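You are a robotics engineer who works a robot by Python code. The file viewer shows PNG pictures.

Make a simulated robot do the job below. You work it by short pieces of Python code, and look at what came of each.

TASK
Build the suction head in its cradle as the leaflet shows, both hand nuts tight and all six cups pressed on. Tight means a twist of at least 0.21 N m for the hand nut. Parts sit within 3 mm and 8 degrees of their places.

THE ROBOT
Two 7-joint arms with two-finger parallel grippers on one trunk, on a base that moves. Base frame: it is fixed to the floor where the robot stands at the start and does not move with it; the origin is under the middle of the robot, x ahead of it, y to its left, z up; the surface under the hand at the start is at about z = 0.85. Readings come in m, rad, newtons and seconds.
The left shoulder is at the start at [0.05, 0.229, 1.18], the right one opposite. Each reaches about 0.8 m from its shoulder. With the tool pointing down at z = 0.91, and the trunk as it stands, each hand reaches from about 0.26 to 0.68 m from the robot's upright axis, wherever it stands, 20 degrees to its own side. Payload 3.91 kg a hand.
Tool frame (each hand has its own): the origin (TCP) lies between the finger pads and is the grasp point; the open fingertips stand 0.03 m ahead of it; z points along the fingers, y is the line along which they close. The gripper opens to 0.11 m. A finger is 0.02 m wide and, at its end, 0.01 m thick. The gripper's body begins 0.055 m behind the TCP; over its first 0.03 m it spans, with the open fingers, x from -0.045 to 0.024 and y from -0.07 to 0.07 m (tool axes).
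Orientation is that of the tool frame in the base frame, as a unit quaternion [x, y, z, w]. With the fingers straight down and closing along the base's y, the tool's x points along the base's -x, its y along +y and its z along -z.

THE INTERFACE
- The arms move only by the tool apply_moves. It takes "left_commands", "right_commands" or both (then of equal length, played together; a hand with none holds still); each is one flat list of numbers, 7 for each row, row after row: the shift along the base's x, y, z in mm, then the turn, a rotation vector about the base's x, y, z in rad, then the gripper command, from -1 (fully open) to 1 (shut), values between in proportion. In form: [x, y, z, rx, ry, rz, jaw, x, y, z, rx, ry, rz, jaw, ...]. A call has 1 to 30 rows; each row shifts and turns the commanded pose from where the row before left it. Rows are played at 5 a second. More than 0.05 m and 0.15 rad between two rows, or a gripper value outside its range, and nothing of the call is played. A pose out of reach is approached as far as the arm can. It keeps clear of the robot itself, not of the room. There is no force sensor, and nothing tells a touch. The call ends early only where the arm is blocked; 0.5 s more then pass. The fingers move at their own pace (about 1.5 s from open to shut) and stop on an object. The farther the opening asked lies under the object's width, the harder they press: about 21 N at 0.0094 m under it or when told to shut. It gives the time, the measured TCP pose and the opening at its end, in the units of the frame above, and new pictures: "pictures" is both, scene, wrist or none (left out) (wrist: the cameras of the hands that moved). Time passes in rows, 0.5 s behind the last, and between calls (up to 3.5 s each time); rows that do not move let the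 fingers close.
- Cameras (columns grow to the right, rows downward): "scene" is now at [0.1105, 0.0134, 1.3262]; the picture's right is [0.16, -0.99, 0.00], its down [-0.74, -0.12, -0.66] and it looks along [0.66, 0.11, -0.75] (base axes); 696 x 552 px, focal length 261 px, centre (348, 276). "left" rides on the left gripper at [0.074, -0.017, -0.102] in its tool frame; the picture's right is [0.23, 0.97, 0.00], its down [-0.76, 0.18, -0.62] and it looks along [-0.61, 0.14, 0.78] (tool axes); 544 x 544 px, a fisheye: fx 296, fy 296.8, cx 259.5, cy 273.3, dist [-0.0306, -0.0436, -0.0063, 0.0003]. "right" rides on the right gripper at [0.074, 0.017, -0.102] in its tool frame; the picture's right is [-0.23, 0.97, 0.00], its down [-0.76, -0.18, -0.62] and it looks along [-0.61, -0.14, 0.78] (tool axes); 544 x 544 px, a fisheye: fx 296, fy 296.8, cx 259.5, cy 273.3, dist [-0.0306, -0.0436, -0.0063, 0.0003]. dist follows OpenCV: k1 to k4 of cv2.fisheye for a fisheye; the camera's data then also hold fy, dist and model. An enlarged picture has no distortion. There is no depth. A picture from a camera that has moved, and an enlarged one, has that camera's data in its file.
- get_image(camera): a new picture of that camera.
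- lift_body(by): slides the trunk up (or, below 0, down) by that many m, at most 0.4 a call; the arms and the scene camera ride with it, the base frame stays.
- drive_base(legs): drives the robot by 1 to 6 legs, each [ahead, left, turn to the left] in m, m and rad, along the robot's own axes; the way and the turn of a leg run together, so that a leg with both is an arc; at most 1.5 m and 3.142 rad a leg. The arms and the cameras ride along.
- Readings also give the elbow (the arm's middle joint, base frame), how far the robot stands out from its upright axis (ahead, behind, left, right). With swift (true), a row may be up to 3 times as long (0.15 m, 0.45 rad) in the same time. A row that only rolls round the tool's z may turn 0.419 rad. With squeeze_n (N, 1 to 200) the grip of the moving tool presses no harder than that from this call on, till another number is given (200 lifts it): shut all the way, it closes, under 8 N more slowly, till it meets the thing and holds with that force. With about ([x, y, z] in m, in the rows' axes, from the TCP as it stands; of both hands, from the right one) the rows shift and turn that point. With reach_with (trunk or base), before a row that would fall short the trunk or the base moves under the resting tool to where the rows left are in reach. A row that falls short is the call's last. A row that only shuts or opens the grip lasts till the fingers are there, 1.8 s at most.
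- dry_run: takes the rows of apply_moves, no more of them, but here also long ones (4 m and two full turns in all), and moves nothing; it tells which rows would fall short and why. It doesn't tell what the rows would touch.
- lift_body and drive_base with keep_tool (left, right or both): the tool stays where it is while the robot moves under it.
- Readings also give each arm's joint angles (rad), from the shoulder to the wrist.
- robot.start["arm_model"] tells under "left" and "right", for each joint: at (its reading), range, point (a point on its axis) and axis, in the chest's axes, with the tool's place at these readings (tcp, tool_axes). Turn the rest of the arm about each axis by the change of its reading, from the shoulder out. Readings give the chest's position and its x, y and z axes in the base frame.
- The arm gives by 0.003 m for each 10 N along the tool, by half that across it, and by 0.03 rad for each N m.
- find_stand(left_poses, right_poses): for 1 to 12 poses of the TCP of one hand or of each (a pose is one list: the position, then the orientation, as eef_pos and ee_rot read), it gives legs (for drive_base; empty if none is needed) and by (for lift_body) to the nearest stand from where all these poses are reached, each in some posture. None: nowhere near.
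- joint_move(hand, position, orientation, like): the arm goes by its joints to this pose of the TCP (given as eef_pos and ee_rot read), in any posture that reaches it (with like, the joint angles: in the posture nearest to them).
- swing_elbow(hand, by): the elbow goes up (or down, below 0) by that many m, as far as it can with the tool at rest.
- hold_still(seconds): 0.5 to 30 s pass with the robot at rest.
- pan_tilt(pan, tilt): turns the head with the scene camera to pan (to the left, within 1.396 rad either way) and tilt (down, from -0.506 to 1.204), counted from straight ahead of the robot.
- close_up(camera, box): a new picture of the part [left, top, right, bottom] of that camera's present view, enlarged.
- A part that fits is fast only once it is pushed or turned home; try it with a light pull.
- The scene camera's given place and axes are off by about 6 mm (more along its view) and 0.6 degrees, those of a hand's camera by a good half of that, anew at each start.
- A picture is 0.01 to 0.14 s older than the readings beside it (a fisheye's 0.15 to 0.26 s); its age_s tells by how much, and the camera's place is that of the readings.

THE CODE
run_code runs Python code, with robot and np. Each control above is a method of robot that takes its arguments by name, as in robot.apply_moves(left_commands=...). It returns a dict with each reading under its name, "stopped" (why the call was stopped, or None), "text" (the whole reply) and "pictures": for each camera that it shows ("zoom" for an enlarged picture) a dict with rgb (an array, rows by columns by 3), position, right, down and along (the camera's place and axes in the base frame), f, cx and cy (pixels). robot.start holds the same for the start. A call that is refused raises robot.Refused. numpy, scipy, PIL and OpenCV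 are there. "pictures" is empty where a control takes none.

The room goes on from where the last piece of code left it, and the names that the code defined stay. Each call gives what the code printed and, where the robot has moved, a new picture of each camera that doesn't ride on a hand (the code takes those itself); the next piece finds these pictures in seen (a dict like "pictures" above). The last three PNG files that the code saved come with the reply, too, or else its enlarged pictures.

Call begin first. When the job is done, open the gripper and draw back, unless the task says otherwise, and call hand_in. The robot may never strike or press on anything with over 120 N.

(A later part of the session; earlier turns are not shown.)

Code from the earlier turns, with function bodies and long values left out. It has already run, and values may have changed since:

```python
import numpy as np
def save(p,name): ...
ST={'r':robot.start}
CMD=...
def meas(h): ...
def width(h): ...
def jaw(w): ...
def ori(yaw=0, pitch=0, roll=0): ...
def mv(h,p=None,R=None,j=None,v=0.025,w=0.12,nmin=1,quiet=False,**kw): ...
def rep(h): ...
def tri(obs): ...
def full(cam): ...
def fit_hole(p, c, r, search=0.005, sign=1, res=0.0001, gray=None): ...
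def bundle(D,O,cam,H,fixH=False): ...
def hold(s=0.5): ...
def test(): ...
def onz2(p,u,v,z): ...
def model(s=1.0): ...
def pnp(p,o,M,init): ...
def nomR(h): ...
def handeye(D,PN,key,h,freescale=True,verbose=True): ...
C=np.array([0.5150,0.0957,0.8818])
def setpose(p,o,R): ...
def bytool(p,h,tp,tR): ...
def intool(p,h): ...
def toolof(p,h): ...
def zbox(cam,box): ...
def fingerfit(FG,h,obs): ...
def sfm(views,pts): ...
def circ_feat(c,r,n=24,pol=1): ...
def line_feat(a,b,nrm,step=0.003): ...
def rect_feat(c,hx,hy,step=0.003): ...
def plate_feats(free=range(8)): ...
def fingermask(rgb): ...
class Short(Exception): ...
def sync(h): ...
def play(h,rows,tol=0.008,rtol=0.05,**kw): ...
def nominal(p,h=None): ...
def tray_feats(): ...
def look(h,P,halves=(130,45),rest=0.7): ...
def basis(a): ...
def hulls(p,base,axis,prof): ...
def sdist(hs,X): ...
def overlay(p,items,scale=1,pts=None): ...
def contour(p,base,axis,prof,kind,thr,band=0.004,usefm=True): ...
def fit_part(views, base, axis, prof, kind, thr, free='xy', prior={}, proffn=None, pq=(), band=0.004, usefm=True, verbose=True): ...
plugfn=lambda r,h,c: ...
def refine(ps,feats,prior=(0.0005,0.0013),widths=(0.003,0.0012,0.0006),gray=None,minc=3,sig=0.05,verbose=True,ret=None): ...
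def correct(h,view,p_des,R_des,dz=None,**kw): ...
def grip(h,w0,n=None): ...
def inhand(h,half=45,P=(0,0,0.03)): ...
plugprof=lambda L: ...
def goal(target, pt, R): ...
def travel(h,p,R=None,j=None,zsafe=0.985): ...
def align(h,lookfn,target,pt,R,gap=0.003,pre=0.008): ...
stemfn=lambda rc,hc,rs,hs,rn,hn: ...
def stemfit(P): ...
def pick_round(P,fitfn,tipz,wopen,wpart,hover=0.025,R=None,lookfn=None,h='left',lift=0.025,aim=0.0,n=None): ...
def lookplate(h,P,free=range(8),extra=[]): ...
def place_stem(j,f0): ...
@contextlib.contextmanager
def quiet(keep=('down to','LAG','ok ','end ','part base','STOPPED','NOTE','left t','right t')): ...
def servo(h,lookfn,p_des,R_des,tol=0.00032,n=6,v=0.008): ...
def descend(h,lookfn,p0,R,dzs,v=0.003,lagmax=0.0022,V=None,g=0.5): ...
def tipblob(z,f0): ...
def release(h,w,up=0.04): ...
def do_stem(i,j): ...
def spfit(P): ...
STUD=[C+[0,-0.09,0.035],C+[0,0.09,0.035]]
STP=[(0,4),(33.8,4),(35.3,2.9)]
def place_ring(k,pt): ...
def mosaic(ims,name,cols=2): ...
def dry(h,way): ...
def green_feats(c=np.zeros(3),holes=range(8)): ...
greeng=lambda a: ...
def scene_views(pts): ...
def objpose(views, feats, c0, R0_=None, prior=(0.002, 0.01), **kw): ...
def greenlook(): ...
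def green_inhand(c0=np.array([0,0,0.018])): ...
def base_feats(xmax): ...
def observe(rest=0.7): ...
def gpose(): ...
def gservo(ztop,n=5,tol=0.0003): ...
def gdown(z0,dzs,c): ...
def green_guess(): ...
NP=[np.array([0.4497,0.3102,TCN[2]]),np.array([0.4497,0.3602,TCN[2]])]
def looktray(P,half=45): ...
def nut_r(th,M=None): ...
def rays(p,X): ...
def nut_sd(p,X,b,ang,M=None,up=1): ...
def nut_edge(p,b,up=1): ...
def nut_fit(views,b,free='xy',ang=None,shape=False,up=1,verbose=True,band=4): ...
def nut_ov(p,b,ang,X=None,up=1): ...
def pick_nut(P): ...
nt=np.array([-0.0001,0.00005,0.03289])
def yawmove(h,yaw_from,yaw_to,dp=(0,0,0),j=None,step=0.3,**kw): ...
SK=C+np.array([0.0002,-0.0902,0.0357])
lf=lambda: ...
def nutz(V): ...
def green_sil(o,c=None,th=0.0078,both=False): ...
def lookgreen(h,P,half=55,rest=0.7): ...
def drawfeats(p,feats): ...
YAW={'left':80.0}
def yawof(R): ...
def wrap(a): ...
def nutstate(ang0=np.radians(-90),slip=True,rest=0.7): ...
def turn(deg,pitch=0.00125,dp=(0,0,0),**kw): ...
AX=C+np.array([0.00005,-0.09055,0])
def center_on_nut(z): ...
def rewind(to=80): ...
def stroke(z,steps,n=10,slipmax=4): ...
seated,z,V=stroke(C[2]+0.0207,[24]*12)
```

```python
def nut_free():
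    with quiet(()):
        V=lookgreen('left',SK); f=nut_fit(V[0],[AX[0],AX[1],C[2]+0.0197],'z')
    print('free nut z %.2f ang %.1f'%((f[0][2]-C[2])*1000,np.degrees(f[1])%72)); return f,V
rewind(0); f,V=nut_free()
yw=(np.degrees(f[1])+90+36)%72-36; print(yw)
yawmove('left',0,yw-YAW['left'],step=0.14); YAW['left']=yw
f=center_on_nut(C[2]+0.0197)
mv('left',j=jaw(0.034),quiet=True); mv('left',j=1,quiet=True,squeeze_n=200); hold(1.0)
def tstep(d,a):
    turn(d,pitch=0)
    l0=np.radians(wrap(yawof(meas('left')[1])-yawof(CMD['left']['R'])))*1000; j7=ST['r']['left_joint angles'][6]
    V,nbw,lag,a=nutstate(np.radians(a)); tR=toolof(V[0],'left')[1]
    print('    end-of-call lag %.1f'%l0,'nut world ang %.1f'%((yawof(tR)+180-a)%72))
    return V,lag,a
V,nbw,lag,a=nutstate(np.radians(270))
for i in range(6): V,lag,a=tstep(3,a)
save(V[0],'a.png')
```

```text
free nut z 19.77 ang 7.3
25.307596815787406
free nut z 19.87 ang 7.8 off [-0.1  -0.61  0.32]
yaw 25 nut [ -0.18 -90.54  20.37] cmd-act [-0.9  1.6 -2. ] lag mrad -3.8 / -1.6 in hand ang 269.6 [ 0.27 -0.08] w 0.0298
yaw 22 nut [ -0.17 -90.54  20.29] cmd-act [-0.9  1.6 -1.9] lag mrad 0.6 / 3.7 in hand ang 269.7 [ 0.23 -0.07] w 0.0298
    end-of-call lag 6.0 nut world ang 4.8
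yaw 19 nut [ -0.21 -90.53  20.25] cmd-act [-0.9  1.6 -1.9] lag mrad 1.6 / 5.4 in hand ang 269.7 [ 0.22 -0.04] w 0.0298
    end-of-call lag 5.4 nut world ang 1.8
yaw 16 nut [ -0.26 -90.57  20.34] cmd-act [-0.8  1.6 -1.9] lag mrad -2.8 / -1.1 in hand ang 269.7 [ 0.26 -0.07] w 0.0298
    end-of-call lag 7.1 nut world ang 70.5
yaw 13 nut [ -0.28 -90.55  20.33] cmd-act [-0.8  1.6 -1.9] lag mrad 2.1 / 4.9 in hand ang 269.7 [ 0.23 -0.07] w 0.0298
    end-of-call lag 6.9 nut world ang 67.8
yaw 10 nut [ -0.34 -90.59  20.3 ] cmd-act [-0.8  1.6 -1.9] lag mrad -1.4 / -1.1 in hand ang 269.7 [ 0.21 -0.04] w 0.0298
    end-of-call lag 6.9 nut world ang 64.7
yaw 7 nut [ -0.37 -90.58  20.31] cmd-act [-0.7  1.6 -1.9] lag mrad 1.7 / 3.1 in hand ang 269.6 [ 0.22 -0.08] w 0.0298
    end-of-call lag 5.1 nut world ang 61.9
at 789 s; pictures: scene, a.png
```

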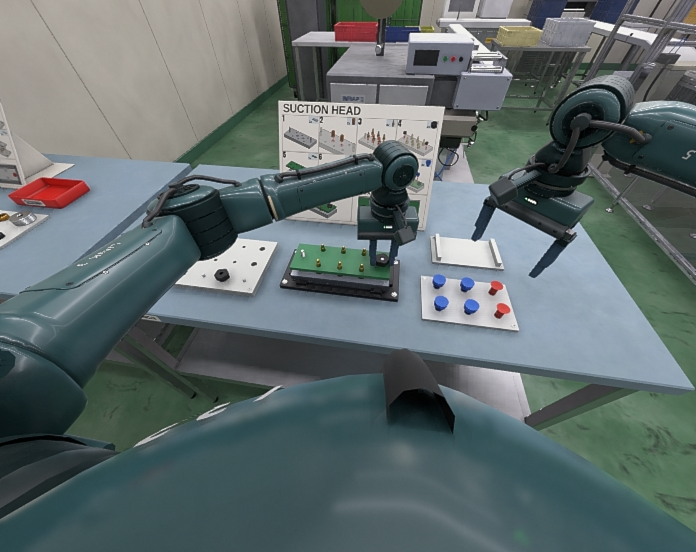

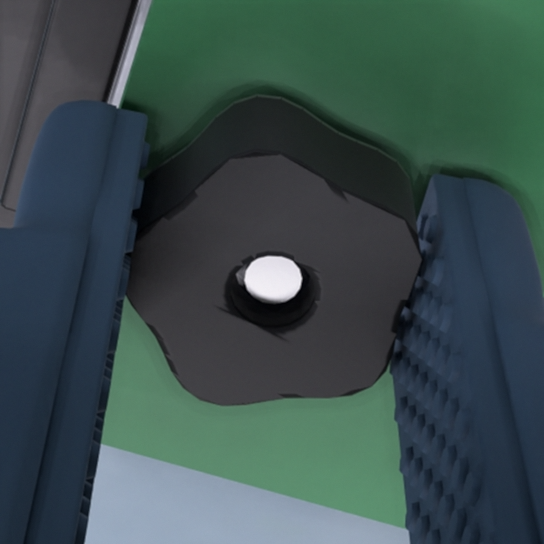

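```python
def tstep(d,a):
    turn(d,pitch=0)
    l0=np.radians(wrap(yawof(meas('left')[1])-yawof(CMD['left']['R'])))*1000
    with quiet(()): V,nbw,lag,a=nutstate(np.radians(a))
    tR=toolof(V[0],'left')[1]; l1=np.radians(wrap(yawof(meas('left')[1])-yawof(CMD['left']['R'])))*1000
    print('yaw %.0f lag: end of call %.1f, rest %.1f, by vision %.1f | in hand %.1f world %.1f'%(YAW['left'],l0,l1,lag*1000,a,(yawof(tR)+180-a)%72),'w',width('left'),np.round((nbw-C)*1000,2))
    return V,lag,a
a_start=a
for i in range(20):
    V,lag,a=tstep(4,a)
    if lag>0.012 or abs(a-a_start)>2.5: break
save(V[0],'a.png')
```

```text
yaw 3 lag: end of call 4.9, rest 0.9, by vision -1.5 | in hand 269.6 world 57.7 w 0.0298 [ -0.35 -90.51  20.16]
yaw -1 lag: end of call 2.7, rest 0.7, by vision -1.3 | in hand 269.5 world 53.8 w 0.0298 [ -0.4  -90.4   20.24]
yaw -5 lag: end of call 12.5, rest 4.5, by vision 2.9 | in hand 269.5 world 50.1 w 0.0298 [ -0.41 -90.46  20.2 ]
yaw -9 lag: end of call 10.3, rest 6.1, by vision 3.7 | in hand 269.5 world 46.1 w 0.0298 [ -0.48 -90.43  20.38]
yaw -13 lag: end of call 5.7, rest -0.3, by vision -1.3 | in hand 269.2 world 42.1 w 0.0298 [ -0.43 -90.44  20.28]
yaw -17 lag: end of call 3.0, rest 1.1, by vision -1.4 | in hand 269.2 world 38.1 w 0.0298 [ -0.37 -90.45  20.2 ]
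yaw -21 lag: end of call 5.8, rest -0.1, by vision -0.7 | in hand 269.2 world 34.2 w 0.0298 [ -0.43 -90.44  20.28]
yaw -25 lag: end of call 0.3, rest -1.7, by vision -2.5 | in hand 269.2 world 30.1 w 0.0298 [ -0.43 -90.44  20.32]
yaw -29 lag: end of call 12.8, rest 6.5, by vision 6.1 | in hand 268.9 world 26.8 w 0.0298 [ -0.52 -90.42  20.28]
yaw -33 lag: end of call 6.0, rest 1.6, by vision 0.5 | in hand 266.0 world 25.4 w 0.0294 [ -0.67 -90.31  20.31]
at 801 s; pictures: scene, a.png
```

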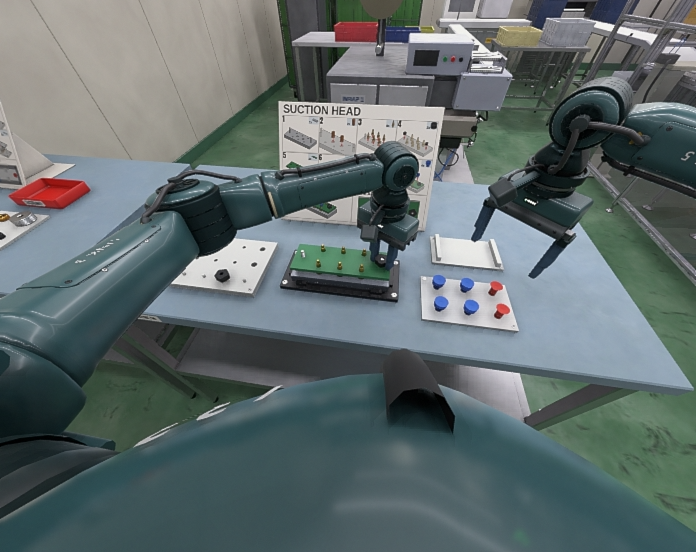

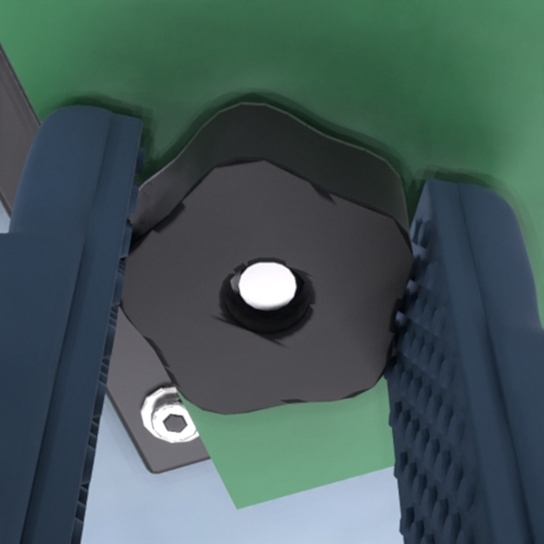

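```python
def vyaw(rest=0.7):
    with quiet(()): V=lookgreen('left',SK,rest=rest)
    tR=toolof(V[0],'left')[1]
    return np.radians(wrap(yawof(tR)-yawof(CMD['left']['R'])))*1000,np.radians(wrap(yawof(meas('left')[1])-yawof(CMD['left']['R'])))*1000,ST['r']['left_joint angles'][6]
for i in range(4): V,lag,a=tstep(3,a)
print('held',np.round(vyaw(),3))
mv('left',j=jaw(0.042),quiet=True)
print('open',np.round(vyaw(),3)); print('open',np.round(vyaw(),3))
f,V=nut_free()
save(V[0],'a.png')
```

```text
yaw -36 lag: end of call 10.3, rest 5.9, by vision 3.9 | in hand 263.5 world 25.1 w 0.0296 [ -0.59 -90.39  20.3 ]
yaw -39 lag: end of call 9.5, rest 5.8, by vision 4.9 | in hand 261.0 world 24.7 w 0.0293 [ -0.28 -90.65  20.22]
yaw -42 lag: end of call 6.9, rest 2.4, by vision 2.6 | in hand 256.8 world 25.7 w 0.0289 [ -0.4  -90.51  20.24]
yaw -45 lag: end of call 3.5, rest 3.5, by vision 3.7 | in hand 256.0 world 23.6 w 0.0289 [ -0.28 -90.69  20.17]
held [2.499 3.512 0.29 ]
open [2.358 3.512 0.29 ]
open [2.316 3.512 0.29 ]
free nut z 19.24 ang 24.5
at 809 s; pictures: scene, a.png
```

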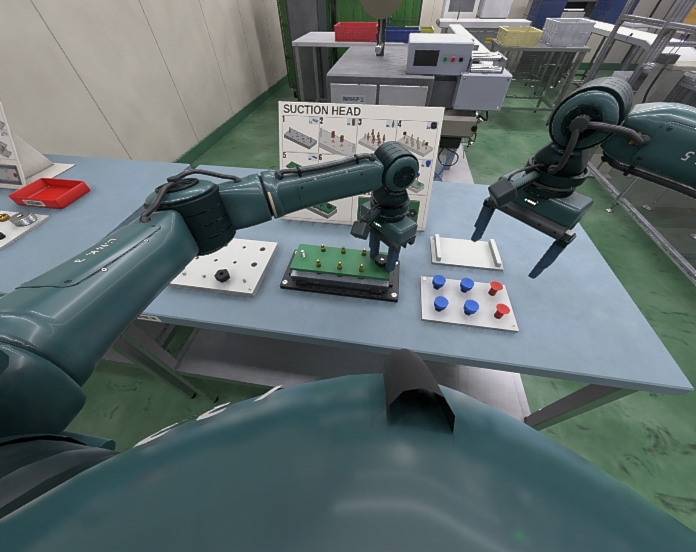

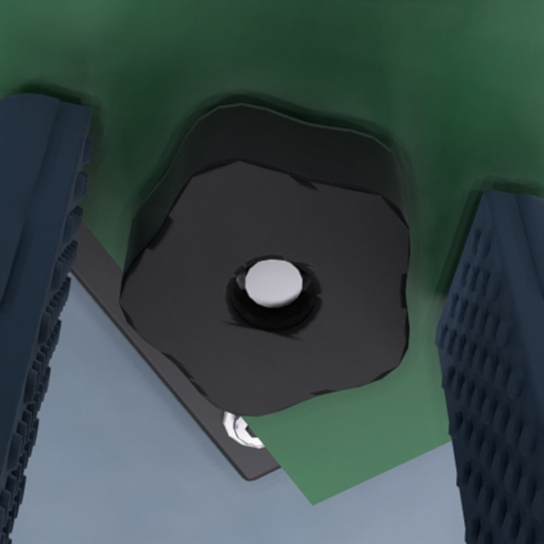

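```python
def setyaw(y): yawmove('left',0,y-YAW['left'],step=0.14); YAW['left']=y
setyaw(-29.5); f=center_on_nut(C[2]+0.0197+0.003)
mv('left',j=jaw(0.034),quiet=True); mv('left',j=1,quiet=True,squeeze_n=200); hold(1.0)
def zstate():
    with quiet(()): V=lookgreen('left',SK)
    tp,tR=toolof(V[0],'left'); print('tool z %.2f  cmd z %.2f  read z %.1f'%(tp[2]*1000,CMD['left']['p'][2]*1000,meas('left')[0][2]*1000),'chest',ST['r']['chest position'][2],'w',width('left')); return tp[2]
z0=zstate(); pushed=0
for i in range(5):
    mv('left',CMD['left']['p']-[0,0,0.0015],v=0.002,quiet=True); pushed+=0.0015
    if z0-zstate()>0.002: break
mv('left',CMD['left']['p']+[0,0,pushed-(z0-zstate())],v=0.003,quiet=True); zstate()
```

```text
free nut z 19.37 ang 24.5 off [ 0.28 -0.29  0.55]
tool z 936.85  cmd z 934.57  read z 935.0 chest 1.1769 w 0.0299
tool z 936.86  cmd z 933.07  read z 935.0 chest 1.177 w 0.0299
tool z 936.85  cmd z 931.57  read z 935.0 chest 1.177 w 0.0299
tool z 936.84  cmd z 930.07  read z 935.0 chest 1.1782 w 0.0299
tool z 936.86  cmd z 928.57  read z 935.0 chest 1.1782 w 0.0299
STOPPED None
left t=819.8 pos [516.3   6.1 935. ] err [ 1.7 -0.8  7.9] rerr(mrad) [-1.7 -4.6  1.7] w 29.9
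Traceback (most recent call last):
  File "code67", line 10, in <module>
    mv('left',CMD['left']['p']-[0,0,0.0015],v=0.002,quiet=True); pushed+=0.0015
    ~~^^^^^^^^^^^^^^^^^^^^^^^^^^^^^^^^^^^^^^^^^^^^^^^^^^^^^^^^^
  File "code4", line 34, in mv
    r=play(h,rows,**kw)
  File "code16", line 16, in play
    print('STOPPED',r['stopped']); rep(h); sync(h); raise Short()
                                                    ^^^^^^^^^^^^^
Short
at 820 s; pictures: scene, 2508_zoom.png, 2509_zoom.png, 2510_zoom.png
```

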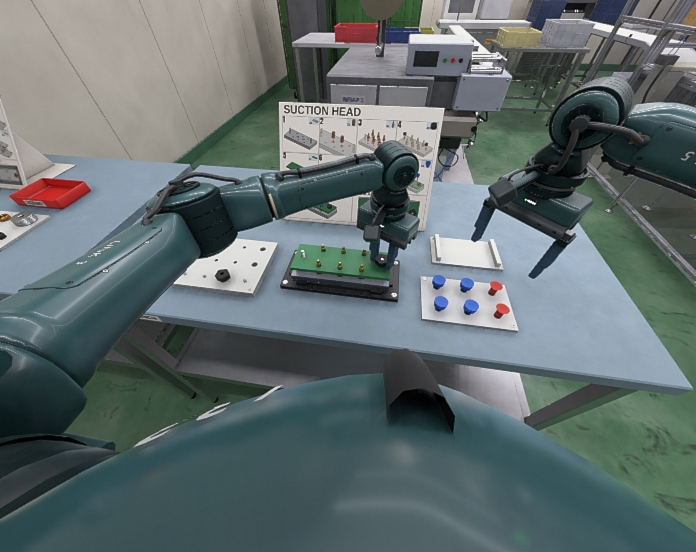

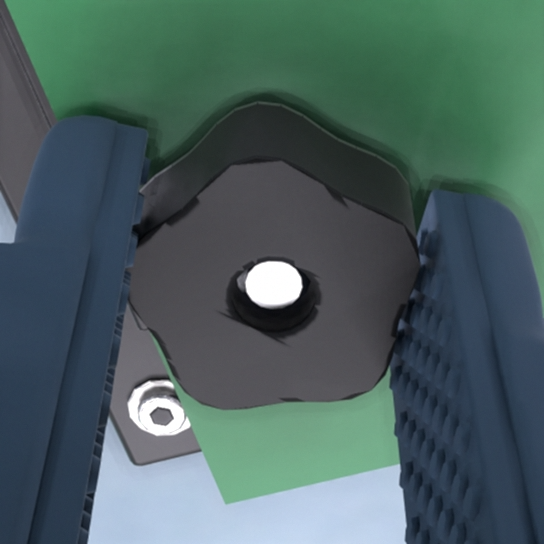

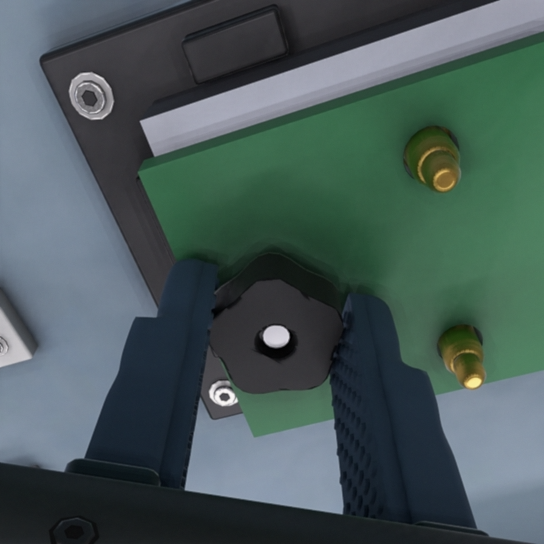

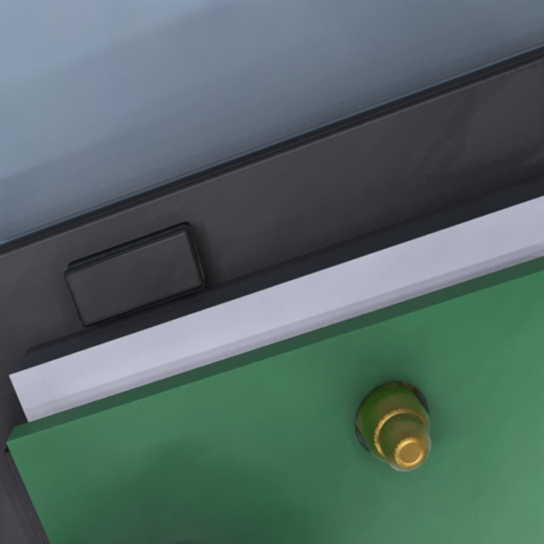

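```python
play('left',[[0,0,2.0,0,0,0,1]],tol=0.02); zstate()
play('left',[[0,0,0,0,0,0,jaw(0.042)]],tol=0.02); zstate()
sync('left'); print(ST['r']['text'])
```

```text
tool z 936.86  cmd z 937.00  read z 935.0 chest 1.177 w 0.0299
tool z 931.67  cmd z 937.00  read z 932.6 chest 1.1735 w 0.0412
t: 822.4
left_eef_pos: [0.5149, 0.0037, 0.9326]
left_ee_rot: [0.254, 0.967, -0.001, -0.001]
left_gripper_width: 0.0412
left_joint angles: [1.374, 0.159, -1.433, 1.241, 1.356, -1.604, 0.55]
left_elbow: [0.3523, 0.2576, 1.1171]
right_eef_pos: [0.4708, -0.2012, 1.0297]
right_ee_rot: [0.381, 0.925, 0.001, 0.0]
right_gripper_width: 0.0997
right_joint angles: [1.611, 0.782, -1.475, 1.737, -1.52, 1.686, -1.401]
right_elbow: [0.285, -0.435, 1.1863]
trunk travel left (down, up): [-0.396, 0.107]
robot x, y, heading: [0.0004, 0.001, 0.004]
stands out: [0.564, 0.295, 0.323, 0.498]
chest position: [-0.0008, -0.0002, 1.1735]
chest axes: [[1.0, 0.0, 0.0004], [0.0, 1.0, 0.0003], [-0.0004, -0.0003, 1.0]]
head pan, tilt: [0.162, 0.845]
at 822 s; pictures: scene, 2522_zoom.png, 2523_zoom.png, 2524_zoom.png
```

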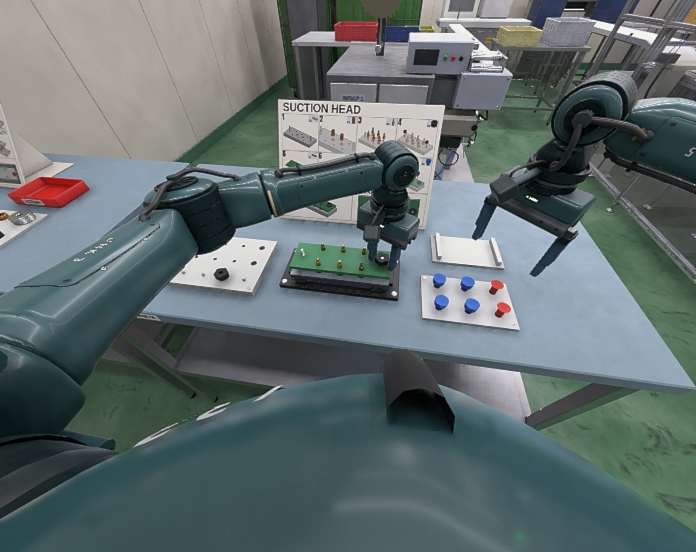

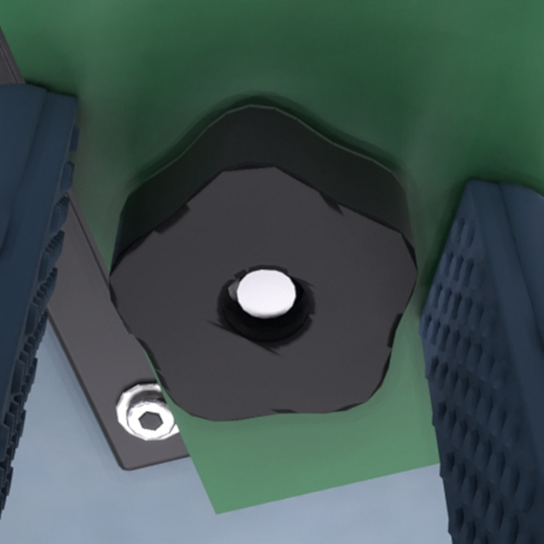

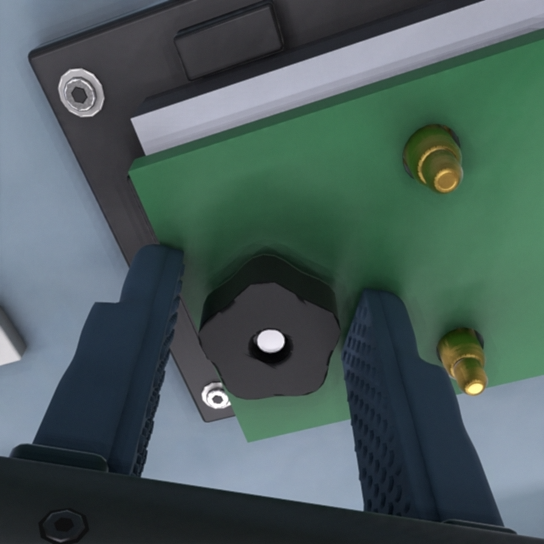

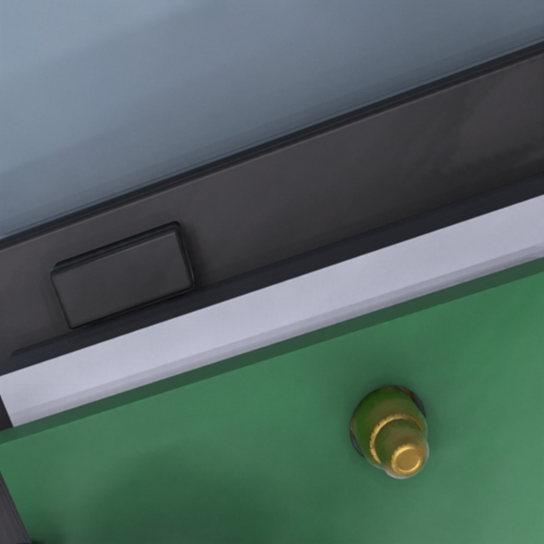

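```python
mv('left',CMD['left']['p']+[0,0,0.055],v=0.008)
mv('left',R=ori(0)); YAW['left']=0
with quiet(('part base','left t','nut n','STOP','NOTE')): bt,zi0,zi=pick_nut(NP[1])
fs=[nut_fit(z,bt,'xy',np.radians(-90),up=-1) for z in (zi0,zi)]
nt=fs[1][0].copy()
travel('left',(0.513,STUD[1][1],0.992),ori(0))
V=lookgreen('left',STUD[1])
c,R_,e=fit_hole(V[0],STUD[1]+[0,0,0.0008],0.0029,0.002,sign=-1); print('stud top',np.round((c-C)*1000,2),R_*1000,e*1000)
mosaic([nut_ov(z,f[0],f[1],f[3][0],-1) for z,f in zip((zi0,zi),fs)]+[overlay(V[0],[(STUD[1]-[0,0,0.035],[0,0,1],STP)])],'a.png',3)
dry('left',[((0.515,0.1857,0.94),ori(80))]+[((0.515,0.1857,0.94),ori(80-72*i)) for i in range(1,5)])
```

```text
left t=824.1 pos [515.3   4.2 985.9] err [ 0.4  0.5 -1.7] rerr(mrad) [0. 0. 0.] w 42.0
left t=825.7 pos [517.2   5.3 987.1] err [ 2.3  1.6 -0.5] rerr(mrad) [-2.  0. -2.] w 42.0
nut n [503] inl 472 base [450.14 360.23 865.3 ] ang 54.0 
part base in tool [-1.33 -0.63 59.59] yaw 0.0
nut n [449] inl 404 base [450.12 360.17 865.3 ] ang 53.9 
part base in tool [ 0.32  0.43 37.2 ] yaw -0.1
nut n [445] inl 385 base [450.23 360.27 865.3 ] ang 54.0 
part base in tool [ 0.32  1.33 32.82] yaw 0.0
nut n [429] inl 374 base [450.17 360.23 865.3 ] ang 54.1 
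part base in tool [ 0.39  1.27 32.9 ] yaw 0.1
nut n [458] inl 407 base [450.17 360.2  865.3 ] ang 53.9 
part base in tool [ 0.2  -0.15 32.8 ] yaw -0.1
left t=839.1 pos [451.2 360.9 899.8] err [ 1.6  1.7 -0.5] rerr(mrad) [2.4 0.5 0.6] w 29.9
nut n [283] inl 222 base [ 0.25  0.03 32.8 ] ang 54.0 
nut n [458] inl 444 base [ 0.16 -0.01 32.8 ] ang 54.5 
refine n=281 inl=235 med=0.037mm dq [-0.5  0.5  0.2  0.2 -0.   0. ]
stud top [-0.29 89.43 35.8 ] 3.0715065328522866 0.058790225733925186
every row is in reach
at 846 s; pictures: scene, a.png
```

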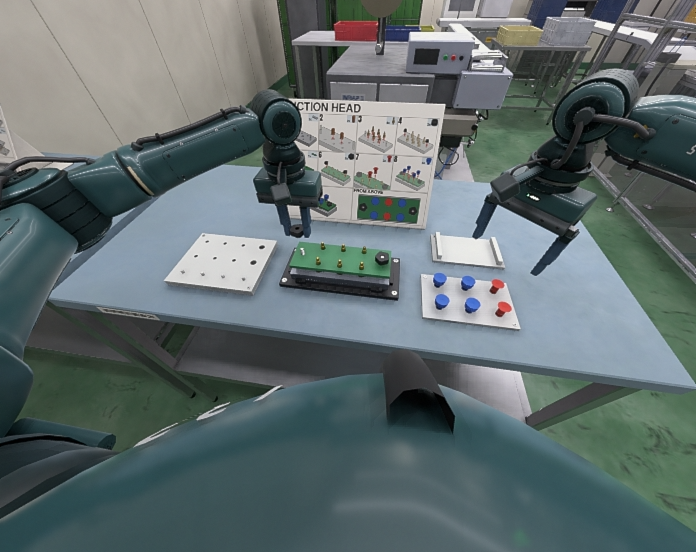

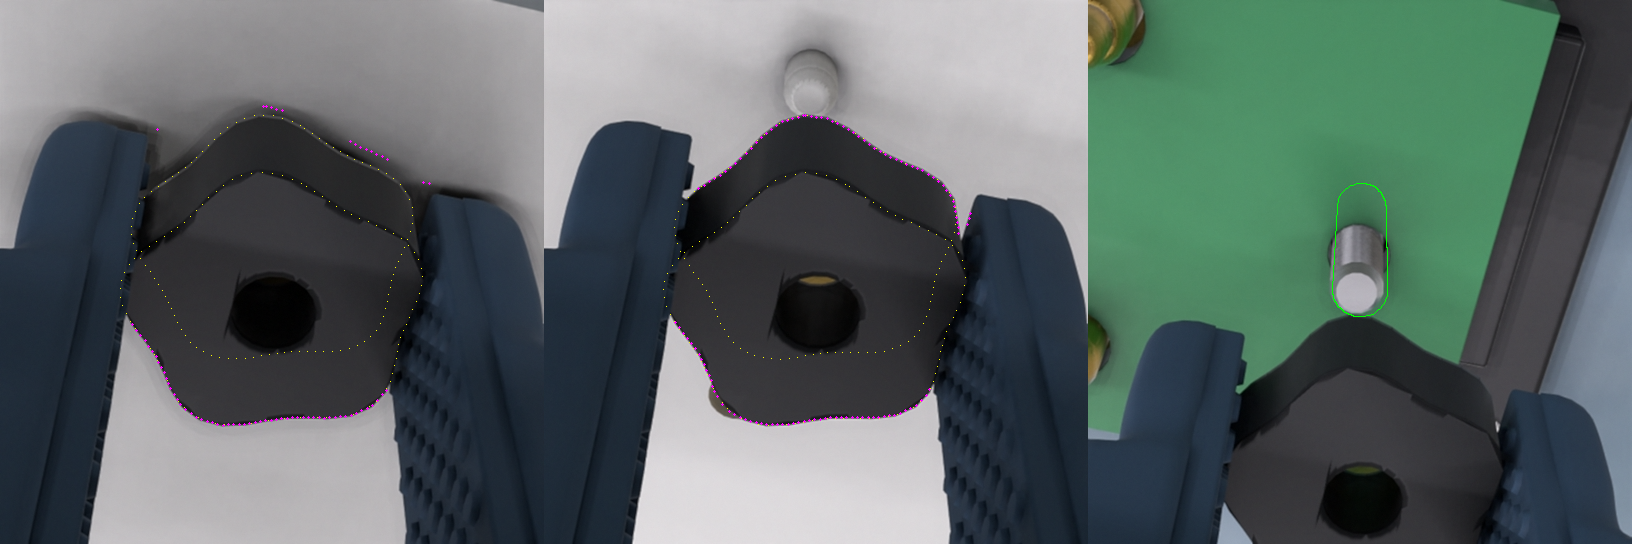

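```python
setyaw(80); R=ori(80)
SK=C+np.array([-0.0002,0.08945,0.0357]); AX=SK.copy()
lf=lambda:lookgreen('left',SK)
with quiet():
    V,p0=align('left',lf,SK,nt,R,gap=0.003,pre=0.008)
    V,ok=descend('left',lf,p0,R,[0.003,0.002,0.003,0.003,0.002,0.001,0.001,0.001,0.001],V=V,lagmax=0.0013,v=0.002)
print(nutz(V),ok)
V,nbw,lag,a=nutstate()
if not ok and 0.0235<nbw[2]-C[2]<0.0255:
    for i in range(4):
        turn(72); V,nbw,lag,a=nutstate()
        if lag>0.02 or abs(a+90)>3: break
save(V[0],'a.png')
```

```text
end  [-0.27  0.51  0.34] [ 2.  -1.8  1.8]
  down to [513.97 185.6  950.5 ] err [-0.85  0.29  0.2 ] [-1.9  1.9 -1.7] w 0.0299
  down to [514.72 185.66 948.93] err [-0.1   0.35  0.63] [-1.8  1.5 -1.6] w 0.0299
  down to [514.85 185.03 945.24] err [ 0.03 -0.28 -0.06] [-1.1  1.7 -2.1] w 0.0299
  down to [514.78 185.14 942.68] err [-0.04 -0.17  0.38] [-1.9  1.1 -1.9] w 0.0299
  down to [514.98 185.72 940.25] err [ 0.16  0.4  -0.05] [-1.5  2.3 -1.4] w 0.0299
  down to [514.68 185.67 939.23] err [-0.14  0.36 -0.07] [-0.8  3.9 -1.7] w 0.0299
  down to [514.6  185.67 939.23] err [-0.22  0.36  0.93] [-0.8  2.3 -1.5] w 0.0299
  down to [514.61 185.65 939.2 ] err [-0.21  0.34  1.9 ] [-0.1  2.3 -1.1] w 0.0299
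  LAG
[-0.48685573 89.78636451 24.59754594] False
yaw 80 nut [-0.48 89.78 24.62] cmd-act [ 0.8 -2.3 -0.4] lag mrad -2.7 / -1.3 in hand ang -90.1 [0.03 0.07] w 0.0299
yaw 8 nut [-0.48 89.42 24.56] cmd-act [ 0.8 -1.7 -0.6] lag mrad 2.4 / 0.9 in hand ang -89.9 [0.03 0.05] w 0.0299
yaw -64 nut [-0.69 89.56 24.63] cmd-act [ 1.1 -1.7 -0.9] lag mrad -0.3 / -0.2 in hand ang -90.3 [0.07 0.04] w 0.0299
yaw -136 nut [-0.57 89.55 24.03] cmd-act [ 1.2 -1.7 -0.6] lag mrad -2.8 / -0.8 in hand ang -89.9 [0.04 0.07] w 0.0299
yaw -208 nut [-0.51 89.52 23.87] cmd-act [ 1.  -1.8 -0.7] lag mrad 0.8 / 2.4 in hand ang -89.8 [-0.02  0.06] w 0.0299
at 880 s; pictures: scene, a.png
```

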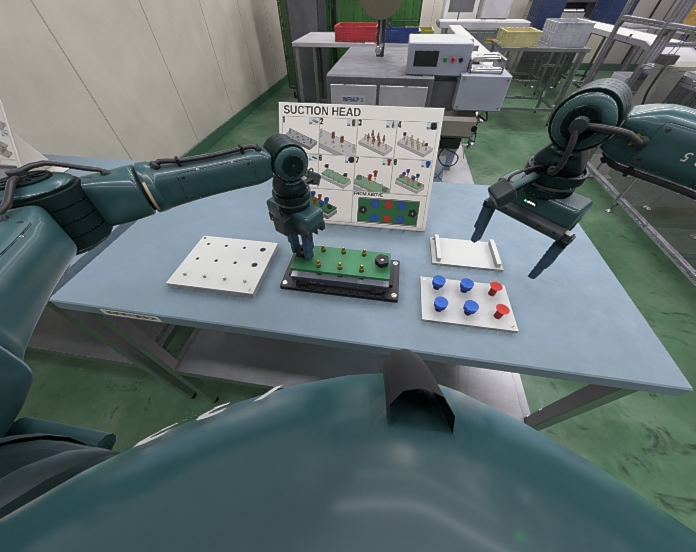

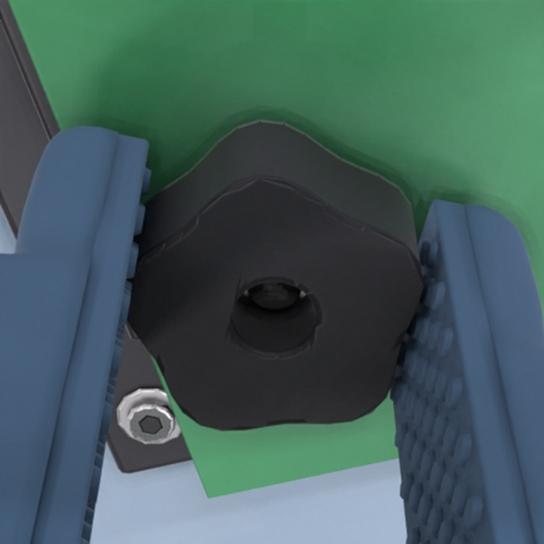

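```python
AX=C+np.array([-0.0005,0.08955,0])
mv('left',CMD['left']['p']+[0,0,0.003],v=0.002,quiet=True); V,nbw,lag,a=nutstate()
mv('left',CMD['left']['p']-[0,0,0.0015],v=0.002,quiet=True)
assert nbw[2]-C[2]<0.0243
rewind(); z=nbw[2]
for steps in ([96]*3,[96]*3,[72]*4):
    seated,z,V=stroke(z,steps)
    if seated: break
    rewind()
print(seated); save(V[0],'a.png')
```

```text
yaw -208 nut [-0.52 89.52 23.88] cmd-act [ 1.  -1.8  2.3] lag mrad 0.8 / 2.4 in hand ang -89.9 [-0.02  0.06] w 0.0299
free nut z 23.79 ang 62.0 off [-0.26 -0.27 -0.07]
yaw 80 nut [-0.53 89.86 23.97] cmd-act [ 0.2 -1.2  0.6] lag mrad -2.3 / -1.3 in hand ang 269.7 [ 0.41 -0.  ] w 0.0301
yaw -16 nut [-0.38 89.5  23.77] cmd-act [ 0.2 -0.6  0.4] lag mrad -2.3 / -1.4 in hand ang 269.8 [ 0.32 -0.04] w 0.0301
yaw -112 nut [-0.44 89.47 23.43] cmd-act [ 0.3 -0.7  0.5] lag mrad -6.9 / -4.7 in hand ang 269.7 [ 0.29 -0.06] w 0.0301
yaw -208 nut [-0.52 89.52 23.25] cmd-act [ 0.2 -0.8  0.3] lag mrad -0.5 / 2.4 in hand ang 269.6 [ 0.31 -0.07] w 0.0301
free nut z 22.82 ang 62.6 off [-0.44  0.22 -0.06]
yaw 80 nut [-0.54 89.46 22.99] cmd-act [-0.1 -1.8 -0.3] lag mrad -1.7 / -1.3 in hand ang 197.2 [-0.04  0.  ] w 0.0303
yaw -16 nut [-0.78 89.56 22.79] cmd-act [ 0.2 -1.9 -0.4] lag mrad 0.0 / 0.6 in hand ang 197.5 [-0.13  0.01] w 0.0303
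yaw -112 nut [-0.36 89.79 22.37] cmd-act [-0.1 -2.1 -0.3] lag mrad 1.9 / 0.8 in hand ang 197.3 [ 0.02 -0.06] w 0.0303
yaw -208 nut [-0.21 89.35 22.23] cmd-act [-0.4 -1.8 -0.5] lag mrad -0.3 / 2.4 in hand ang 197.5 [-0.01 -0.08] w 0.0303
free nut z 21.90 ang 62.8 off [ 0.38  0.29 -0.58]
yaw 80 nut [-0.6  89.19 22.54] cmd-act [ 0.2 -1.3 -1.9] lag mrad 0.1 / 1.5 in hand ang 269.1 [ 0.04 -0.06] w 0.0306
yaw 8 nut [-1.12 89.38 22.51] cmd-act [ 0.7 -1.4 -2.1] lag mrad -2.0 / -1.3 in hand ang 269.5 [ 0.02 -0.06] w 0.0306
yaw -64 nut [-0.99 90.25 22.61] cmd-act [ 0.6 -2.1 -2.5] lag mrad -2.6 / -1.9 in hand ang 269.2 [ 0.08 -0.03] w 0.0306
yaw -136 nut [-0.1  90.02 21.91] cmd-act [-0.1 -2.1 -2. ] lag mrad -2.8 / -0.8 in hand ang 269.5 [ 0.06 -0.02] w 0.0306
yaw -208 nut [ 0.06 89.25 21.7 ] cmd-act [-0.2 -1.5 -2. ] lag mrad -2.4 / 0.5 in hand ang 269.3 [ 0.03 -0.13] w 0.0306
False
at 967 s; pictures: scene, a.png
```

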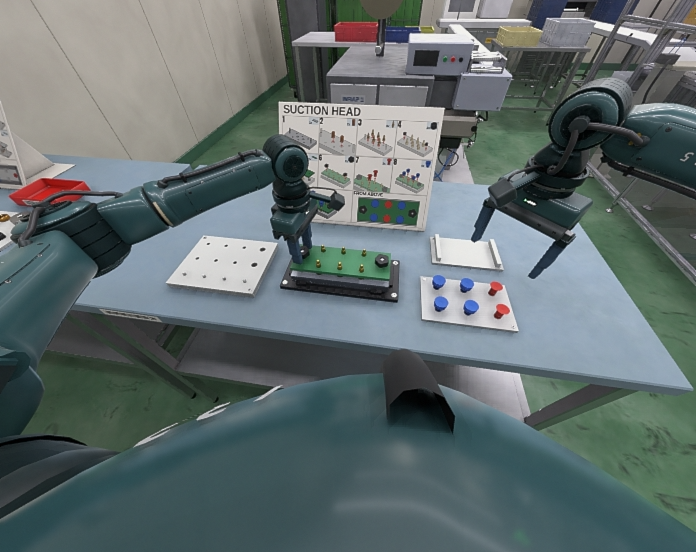

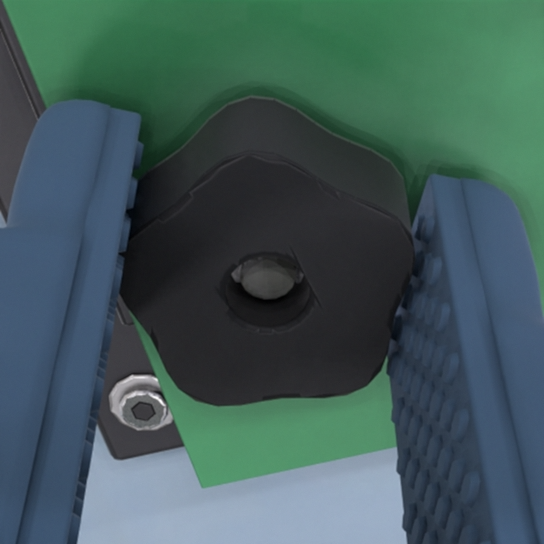

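```python
for steps in ([72,72,48,48,24,24],[24]*12):
    seated,z,V=stroke(z,steps)
    if seated: break
    rewind()
print(seated); save(V[0],'a.png')
```

```text
free nut z 20.79 ang 62.7 off [ 0.43  0.45 -0.13]
yaw 80 nut [-0.44 90.01 21.2 ] cmd-act [-0.  -1.3 -2.5] lag mrad -3.3 / 1.5 in hand ang 196.8 [ 0.73 -0.06] w 0.0302
yaw 8 nut [-0.25 89.56 21.13] cmd-act [-0.3 -0.8 -2.6] lag mrad -5.9 / -3.2 in hand ang 197.1 [ 0.68 -0.07] w 0.0302
yaw -64 nut [-0.57 89.36 21.13] cmd-act [ 0.1 -0.5 -2.9] lag mrad -6.1 / -3.6 in hand ang 196.7 [ 0.77 -0.09] w 0.0302
yaw -112 nut [-0.59 89.23 20.59] cmd-act [ 0.1 -0.5 -2.5] lag mrad -5.4 / -4.7 in hand ang 196.8 [ 0.7  -0.06] w 0.0302
yaw -160 nut [-0.79 89.42 20.69] cmd-act [ 0.3 -0.7 -2.8] lag mrad -8.0 / -5.0 in hand ang 196.5 [ 0.64 -0.05] w 0.0302
yaw -184 nut [-0.7  89.51 20.7 ] cmd-act [ 0.3 -0.7 -2.8] lag mrad -2.6 / -1.9 in hand ang 198.2 [ 0.41 -0.12] w 0.0302
yaw -208 nut [-0.16 89.38 20.77] cmd-act [-0.4 -0.6 -3. ] lag mrad -2.5 / -0.0 in hand ang 193.7 [ 0.05 -0.1 ] w 0.0301
True
at 989 s; pictures: scene, a.png
```

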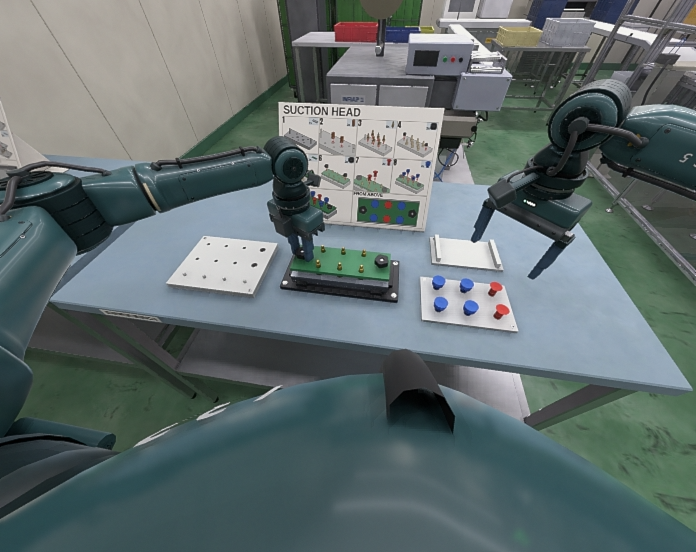

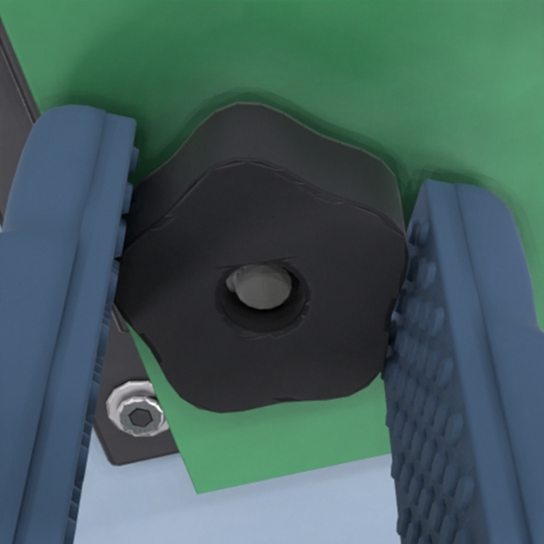

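```python
def tighten(start=60,step=6,nmax=36,slip=7):
    rewind(start); f,V=nut_free()
    yw=start+((np.degrees(f[1])+90-start)+36)%72-36; setyaw(yw)
    f=center_on_nut(C[2]+0.0197)
    mv('left',j=jaw(0.034),quiet=True); mv('left',j=1,quiet=True,squeeze_n=200); hold(1.0)
    V,nbw,lag,a=nutstate(np.radians(270)); a_start=a
    for i in range(nmax):
        V,lag,a=tstep(step,a)
        if lag>0.018 or abs(a-a_start)>slip: break
    mv('left',j=jaw(0.042),quiet=True); return nut_free()
f,V=tighten(50); save(V[0],'a.png')
```

```text
free nut z 20.20 ang 66.3
free nut z 20.10 ang 66.2 off [-0.33  0.12 -0.36]
yaw 84 nut [-0.57 89.49 20.09] cmd-act [ 0.5 -1.9 -3.5] lag mrad -1.5 / -0.2 in hand ang 269.9 [-0.08 -0.03] w 0.0299
yaw 78 lag: end of call 5.2, rest 2.4, by vision 1.8 | in hand 270.0 world 60.6 w 0.0299 [-0.65 89.46 20.22]
yaw 72 lag: end of call 8.7, rest 5.9, by vision 5.2 | in hand 270.0 world 54.7 w 0.0299 [-0.67 89.45 20.25]
yaw 66 lag: end of call 12.9, rest 5.7, by vision 7.1 | in hand 270.0 world 48.8 w 0.0299 [-0.67 89.47 20.24]
yaw 60 lag: end of call 8.8, rest 1.6, by vision 3.8 | in hand 270.0 world 42.7 w 0.0299 [-0.65 89.48 20.18]
yaw 54 lag: end of call 15.1, rest 8.8, by vision 9.3 | in hand 269.9 world 37.0 w 0.0299 [-0.67 89.49 20.24]
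yaw 48 lag: end of call 10.7, rest 4.4, by vision 5.2 | in hand 269.8 world 30.9 w 0.0299 [-0.68 89.51 20.21]
yaw 42 lag: end of call 8.8, rest 2.5, by vision 2.8 | in hand 269.8 world 24.8 w 0.0299 [-0.88 89.35 20.5 ]
yaw 36 lag: end of call 7.2, rest 2.8, by vision 3.0 | in hand 269.5 world 19.0 w 0.0299 [-0.72 89.54 20.16]
yaw 30 lag: end of call 13.9, rest 7.6, by vision 9.1 | in hand 264.5 world 18.4 w 0.0297 [-0.78 89.35 20.13]
yaw 24 lag: end of call 7.0, rest 7.0, by vision 6.5 | in hand 258.9 world 17.9 w 0.0292 [-1.28 89.17 19.98]
free nut z 20.10 ang 17.8
at 1019 s; pictures: scene, a.png
```

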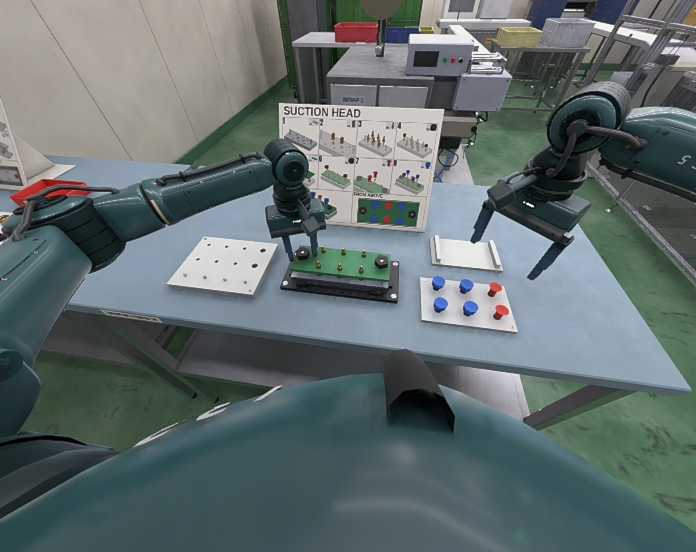

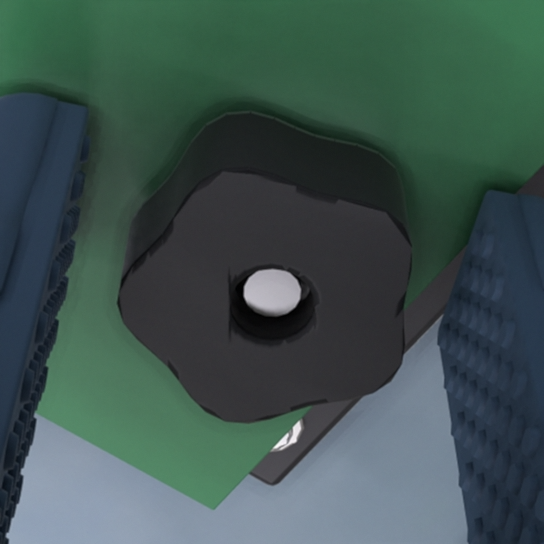

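```python
ANG2=f[1]
mv('left',CMD['left']['p']+[0,0,0.05],v=0.008,quiet=True)
SK=C+np.array([0.0002,-0.0902,0.0357]); AX=C+np.array([0.00005,-0.09055,0])
mv('left',CMD['left']['p']+[0,-0.18,0],quiet=True)
with quiet(): V=servo('left',lambda:lookgreen('left',SK),goal([AX[0],AX[1],C[2]+0.045],nt,ori(YAW['left'])),ori(YAW['left']),tol=0.0008)
mv('left',CMD['left']['p']-[0,0,0.025],v=0.006,quiet=True)
f,V=tighten(24,nmax=12); save(V[0],'a.png')
```

```text
ok  [-0.33 -0.28 -0.17] [-4.5  2.7  0.9]
free nut z 19.59 ang 27.1
free nut z 19.89 ang 25.2 off [ 0.39  0.48 -0.51]
yaw 45 nut [ -0.1  -90.25  19.55] cmd-act [ 1.3 -1.7 -3.2] lag mrad 2.3 / 2.0 in hand ang 272.4 [0.06 0.1 ] w 0.03
yaw 39 lag: end of call 6.0, rest 2.3, by vision 1.7 | in hand 272.3 world 19.1 w 0.03 [ -0.26 -90.37  19.74]
yaw 33 lag: end of call 14.0, rest 5.8, by vision 7.5 | in hand 272.3 world 13.4 w 0.03 [ -0.11 -90.35  19.56]
yaw 27 lag: end of call 8.5, rest 2.7, by vision 4.0 | in hand 271.8 world 7.7 w 0.03 [  0.05 -90.32  19.43]
yaw 21 lag: end of call 7.0, rest 0.7, by vision 1.4 | in hand 266.2 world 7.1 w 0.0299 [  0.24 -90.3   19.32]
yaw 15 lag: end of call 10.4, rest 6.1, by vision 4.6 | in hand 260.7 world 6.8 w 0.0293 [  0.1  -90.42  19.34]
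free nut z 19.63 ang 7.1
at 1045 s; pictures: scene, a.png
```

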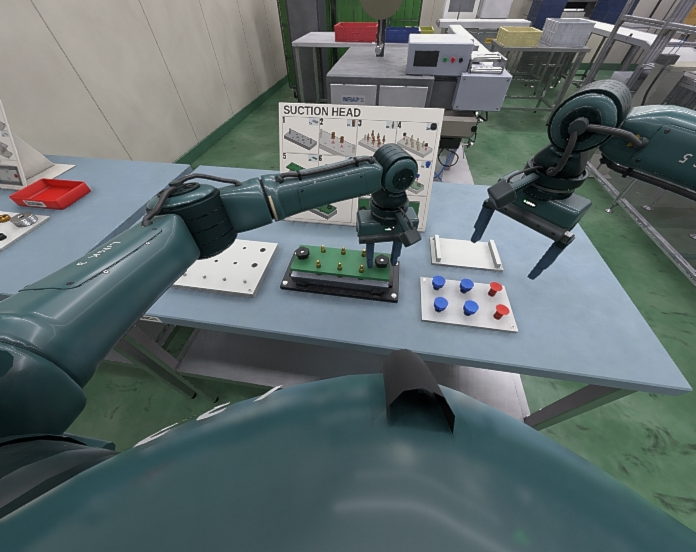

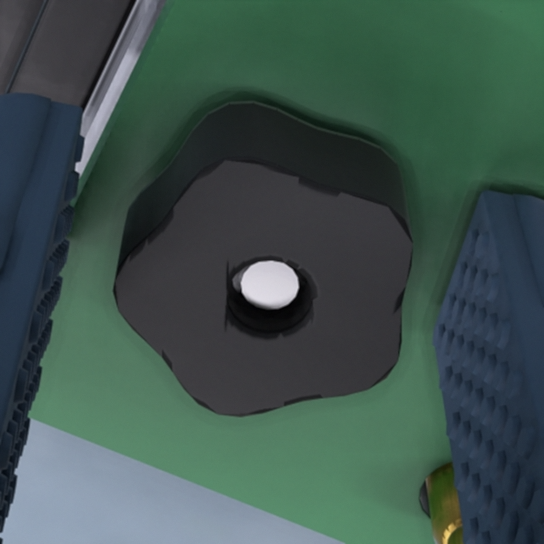

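```python
def lagrun(y0,n,step=6):
    setyaw(y0); hold(0.7); L=[]
    for i in range(n):
        turn(step,pitch=0)
        l0=np.radians(wrap(yawof(meas('left')[1])-yawof(CMD['left']['R'])))*1000
        v,r_,j7=vyaw(); L.append((YAW['left'],l0,r_,v))
    return np.array(L)
L=lagrun(63,12); print(np.round(L,1)); print(L[:,1:].mean(0))
save(full('left'),'a.png')
```

```text
[[57.  -3.1 -0.4 -0.9]
 [51.  -1.2 -1.2 -0.6]
 [45.   2.3  5.   3.4]
 [39.   0.1  0.1  1.3]
 [33.  -2.8 -2.8 -0.2]
 [27.   2.5  2.5  2.8]
 [21.   0.9  0.9  0.8]
 [15.  -1.6 -1.6 -1.2]
 [ 9.  -1.6 -1.6 -1.2]
 [ 3.   1.   1.  -0.3]
 [-3.   3.7  3.7  2.8]
 [-9.   0.3  2.3  0.8]]
[0.062653   0.67240152 0.62869391]
at 1063 s; pictures: scene, a.png
```

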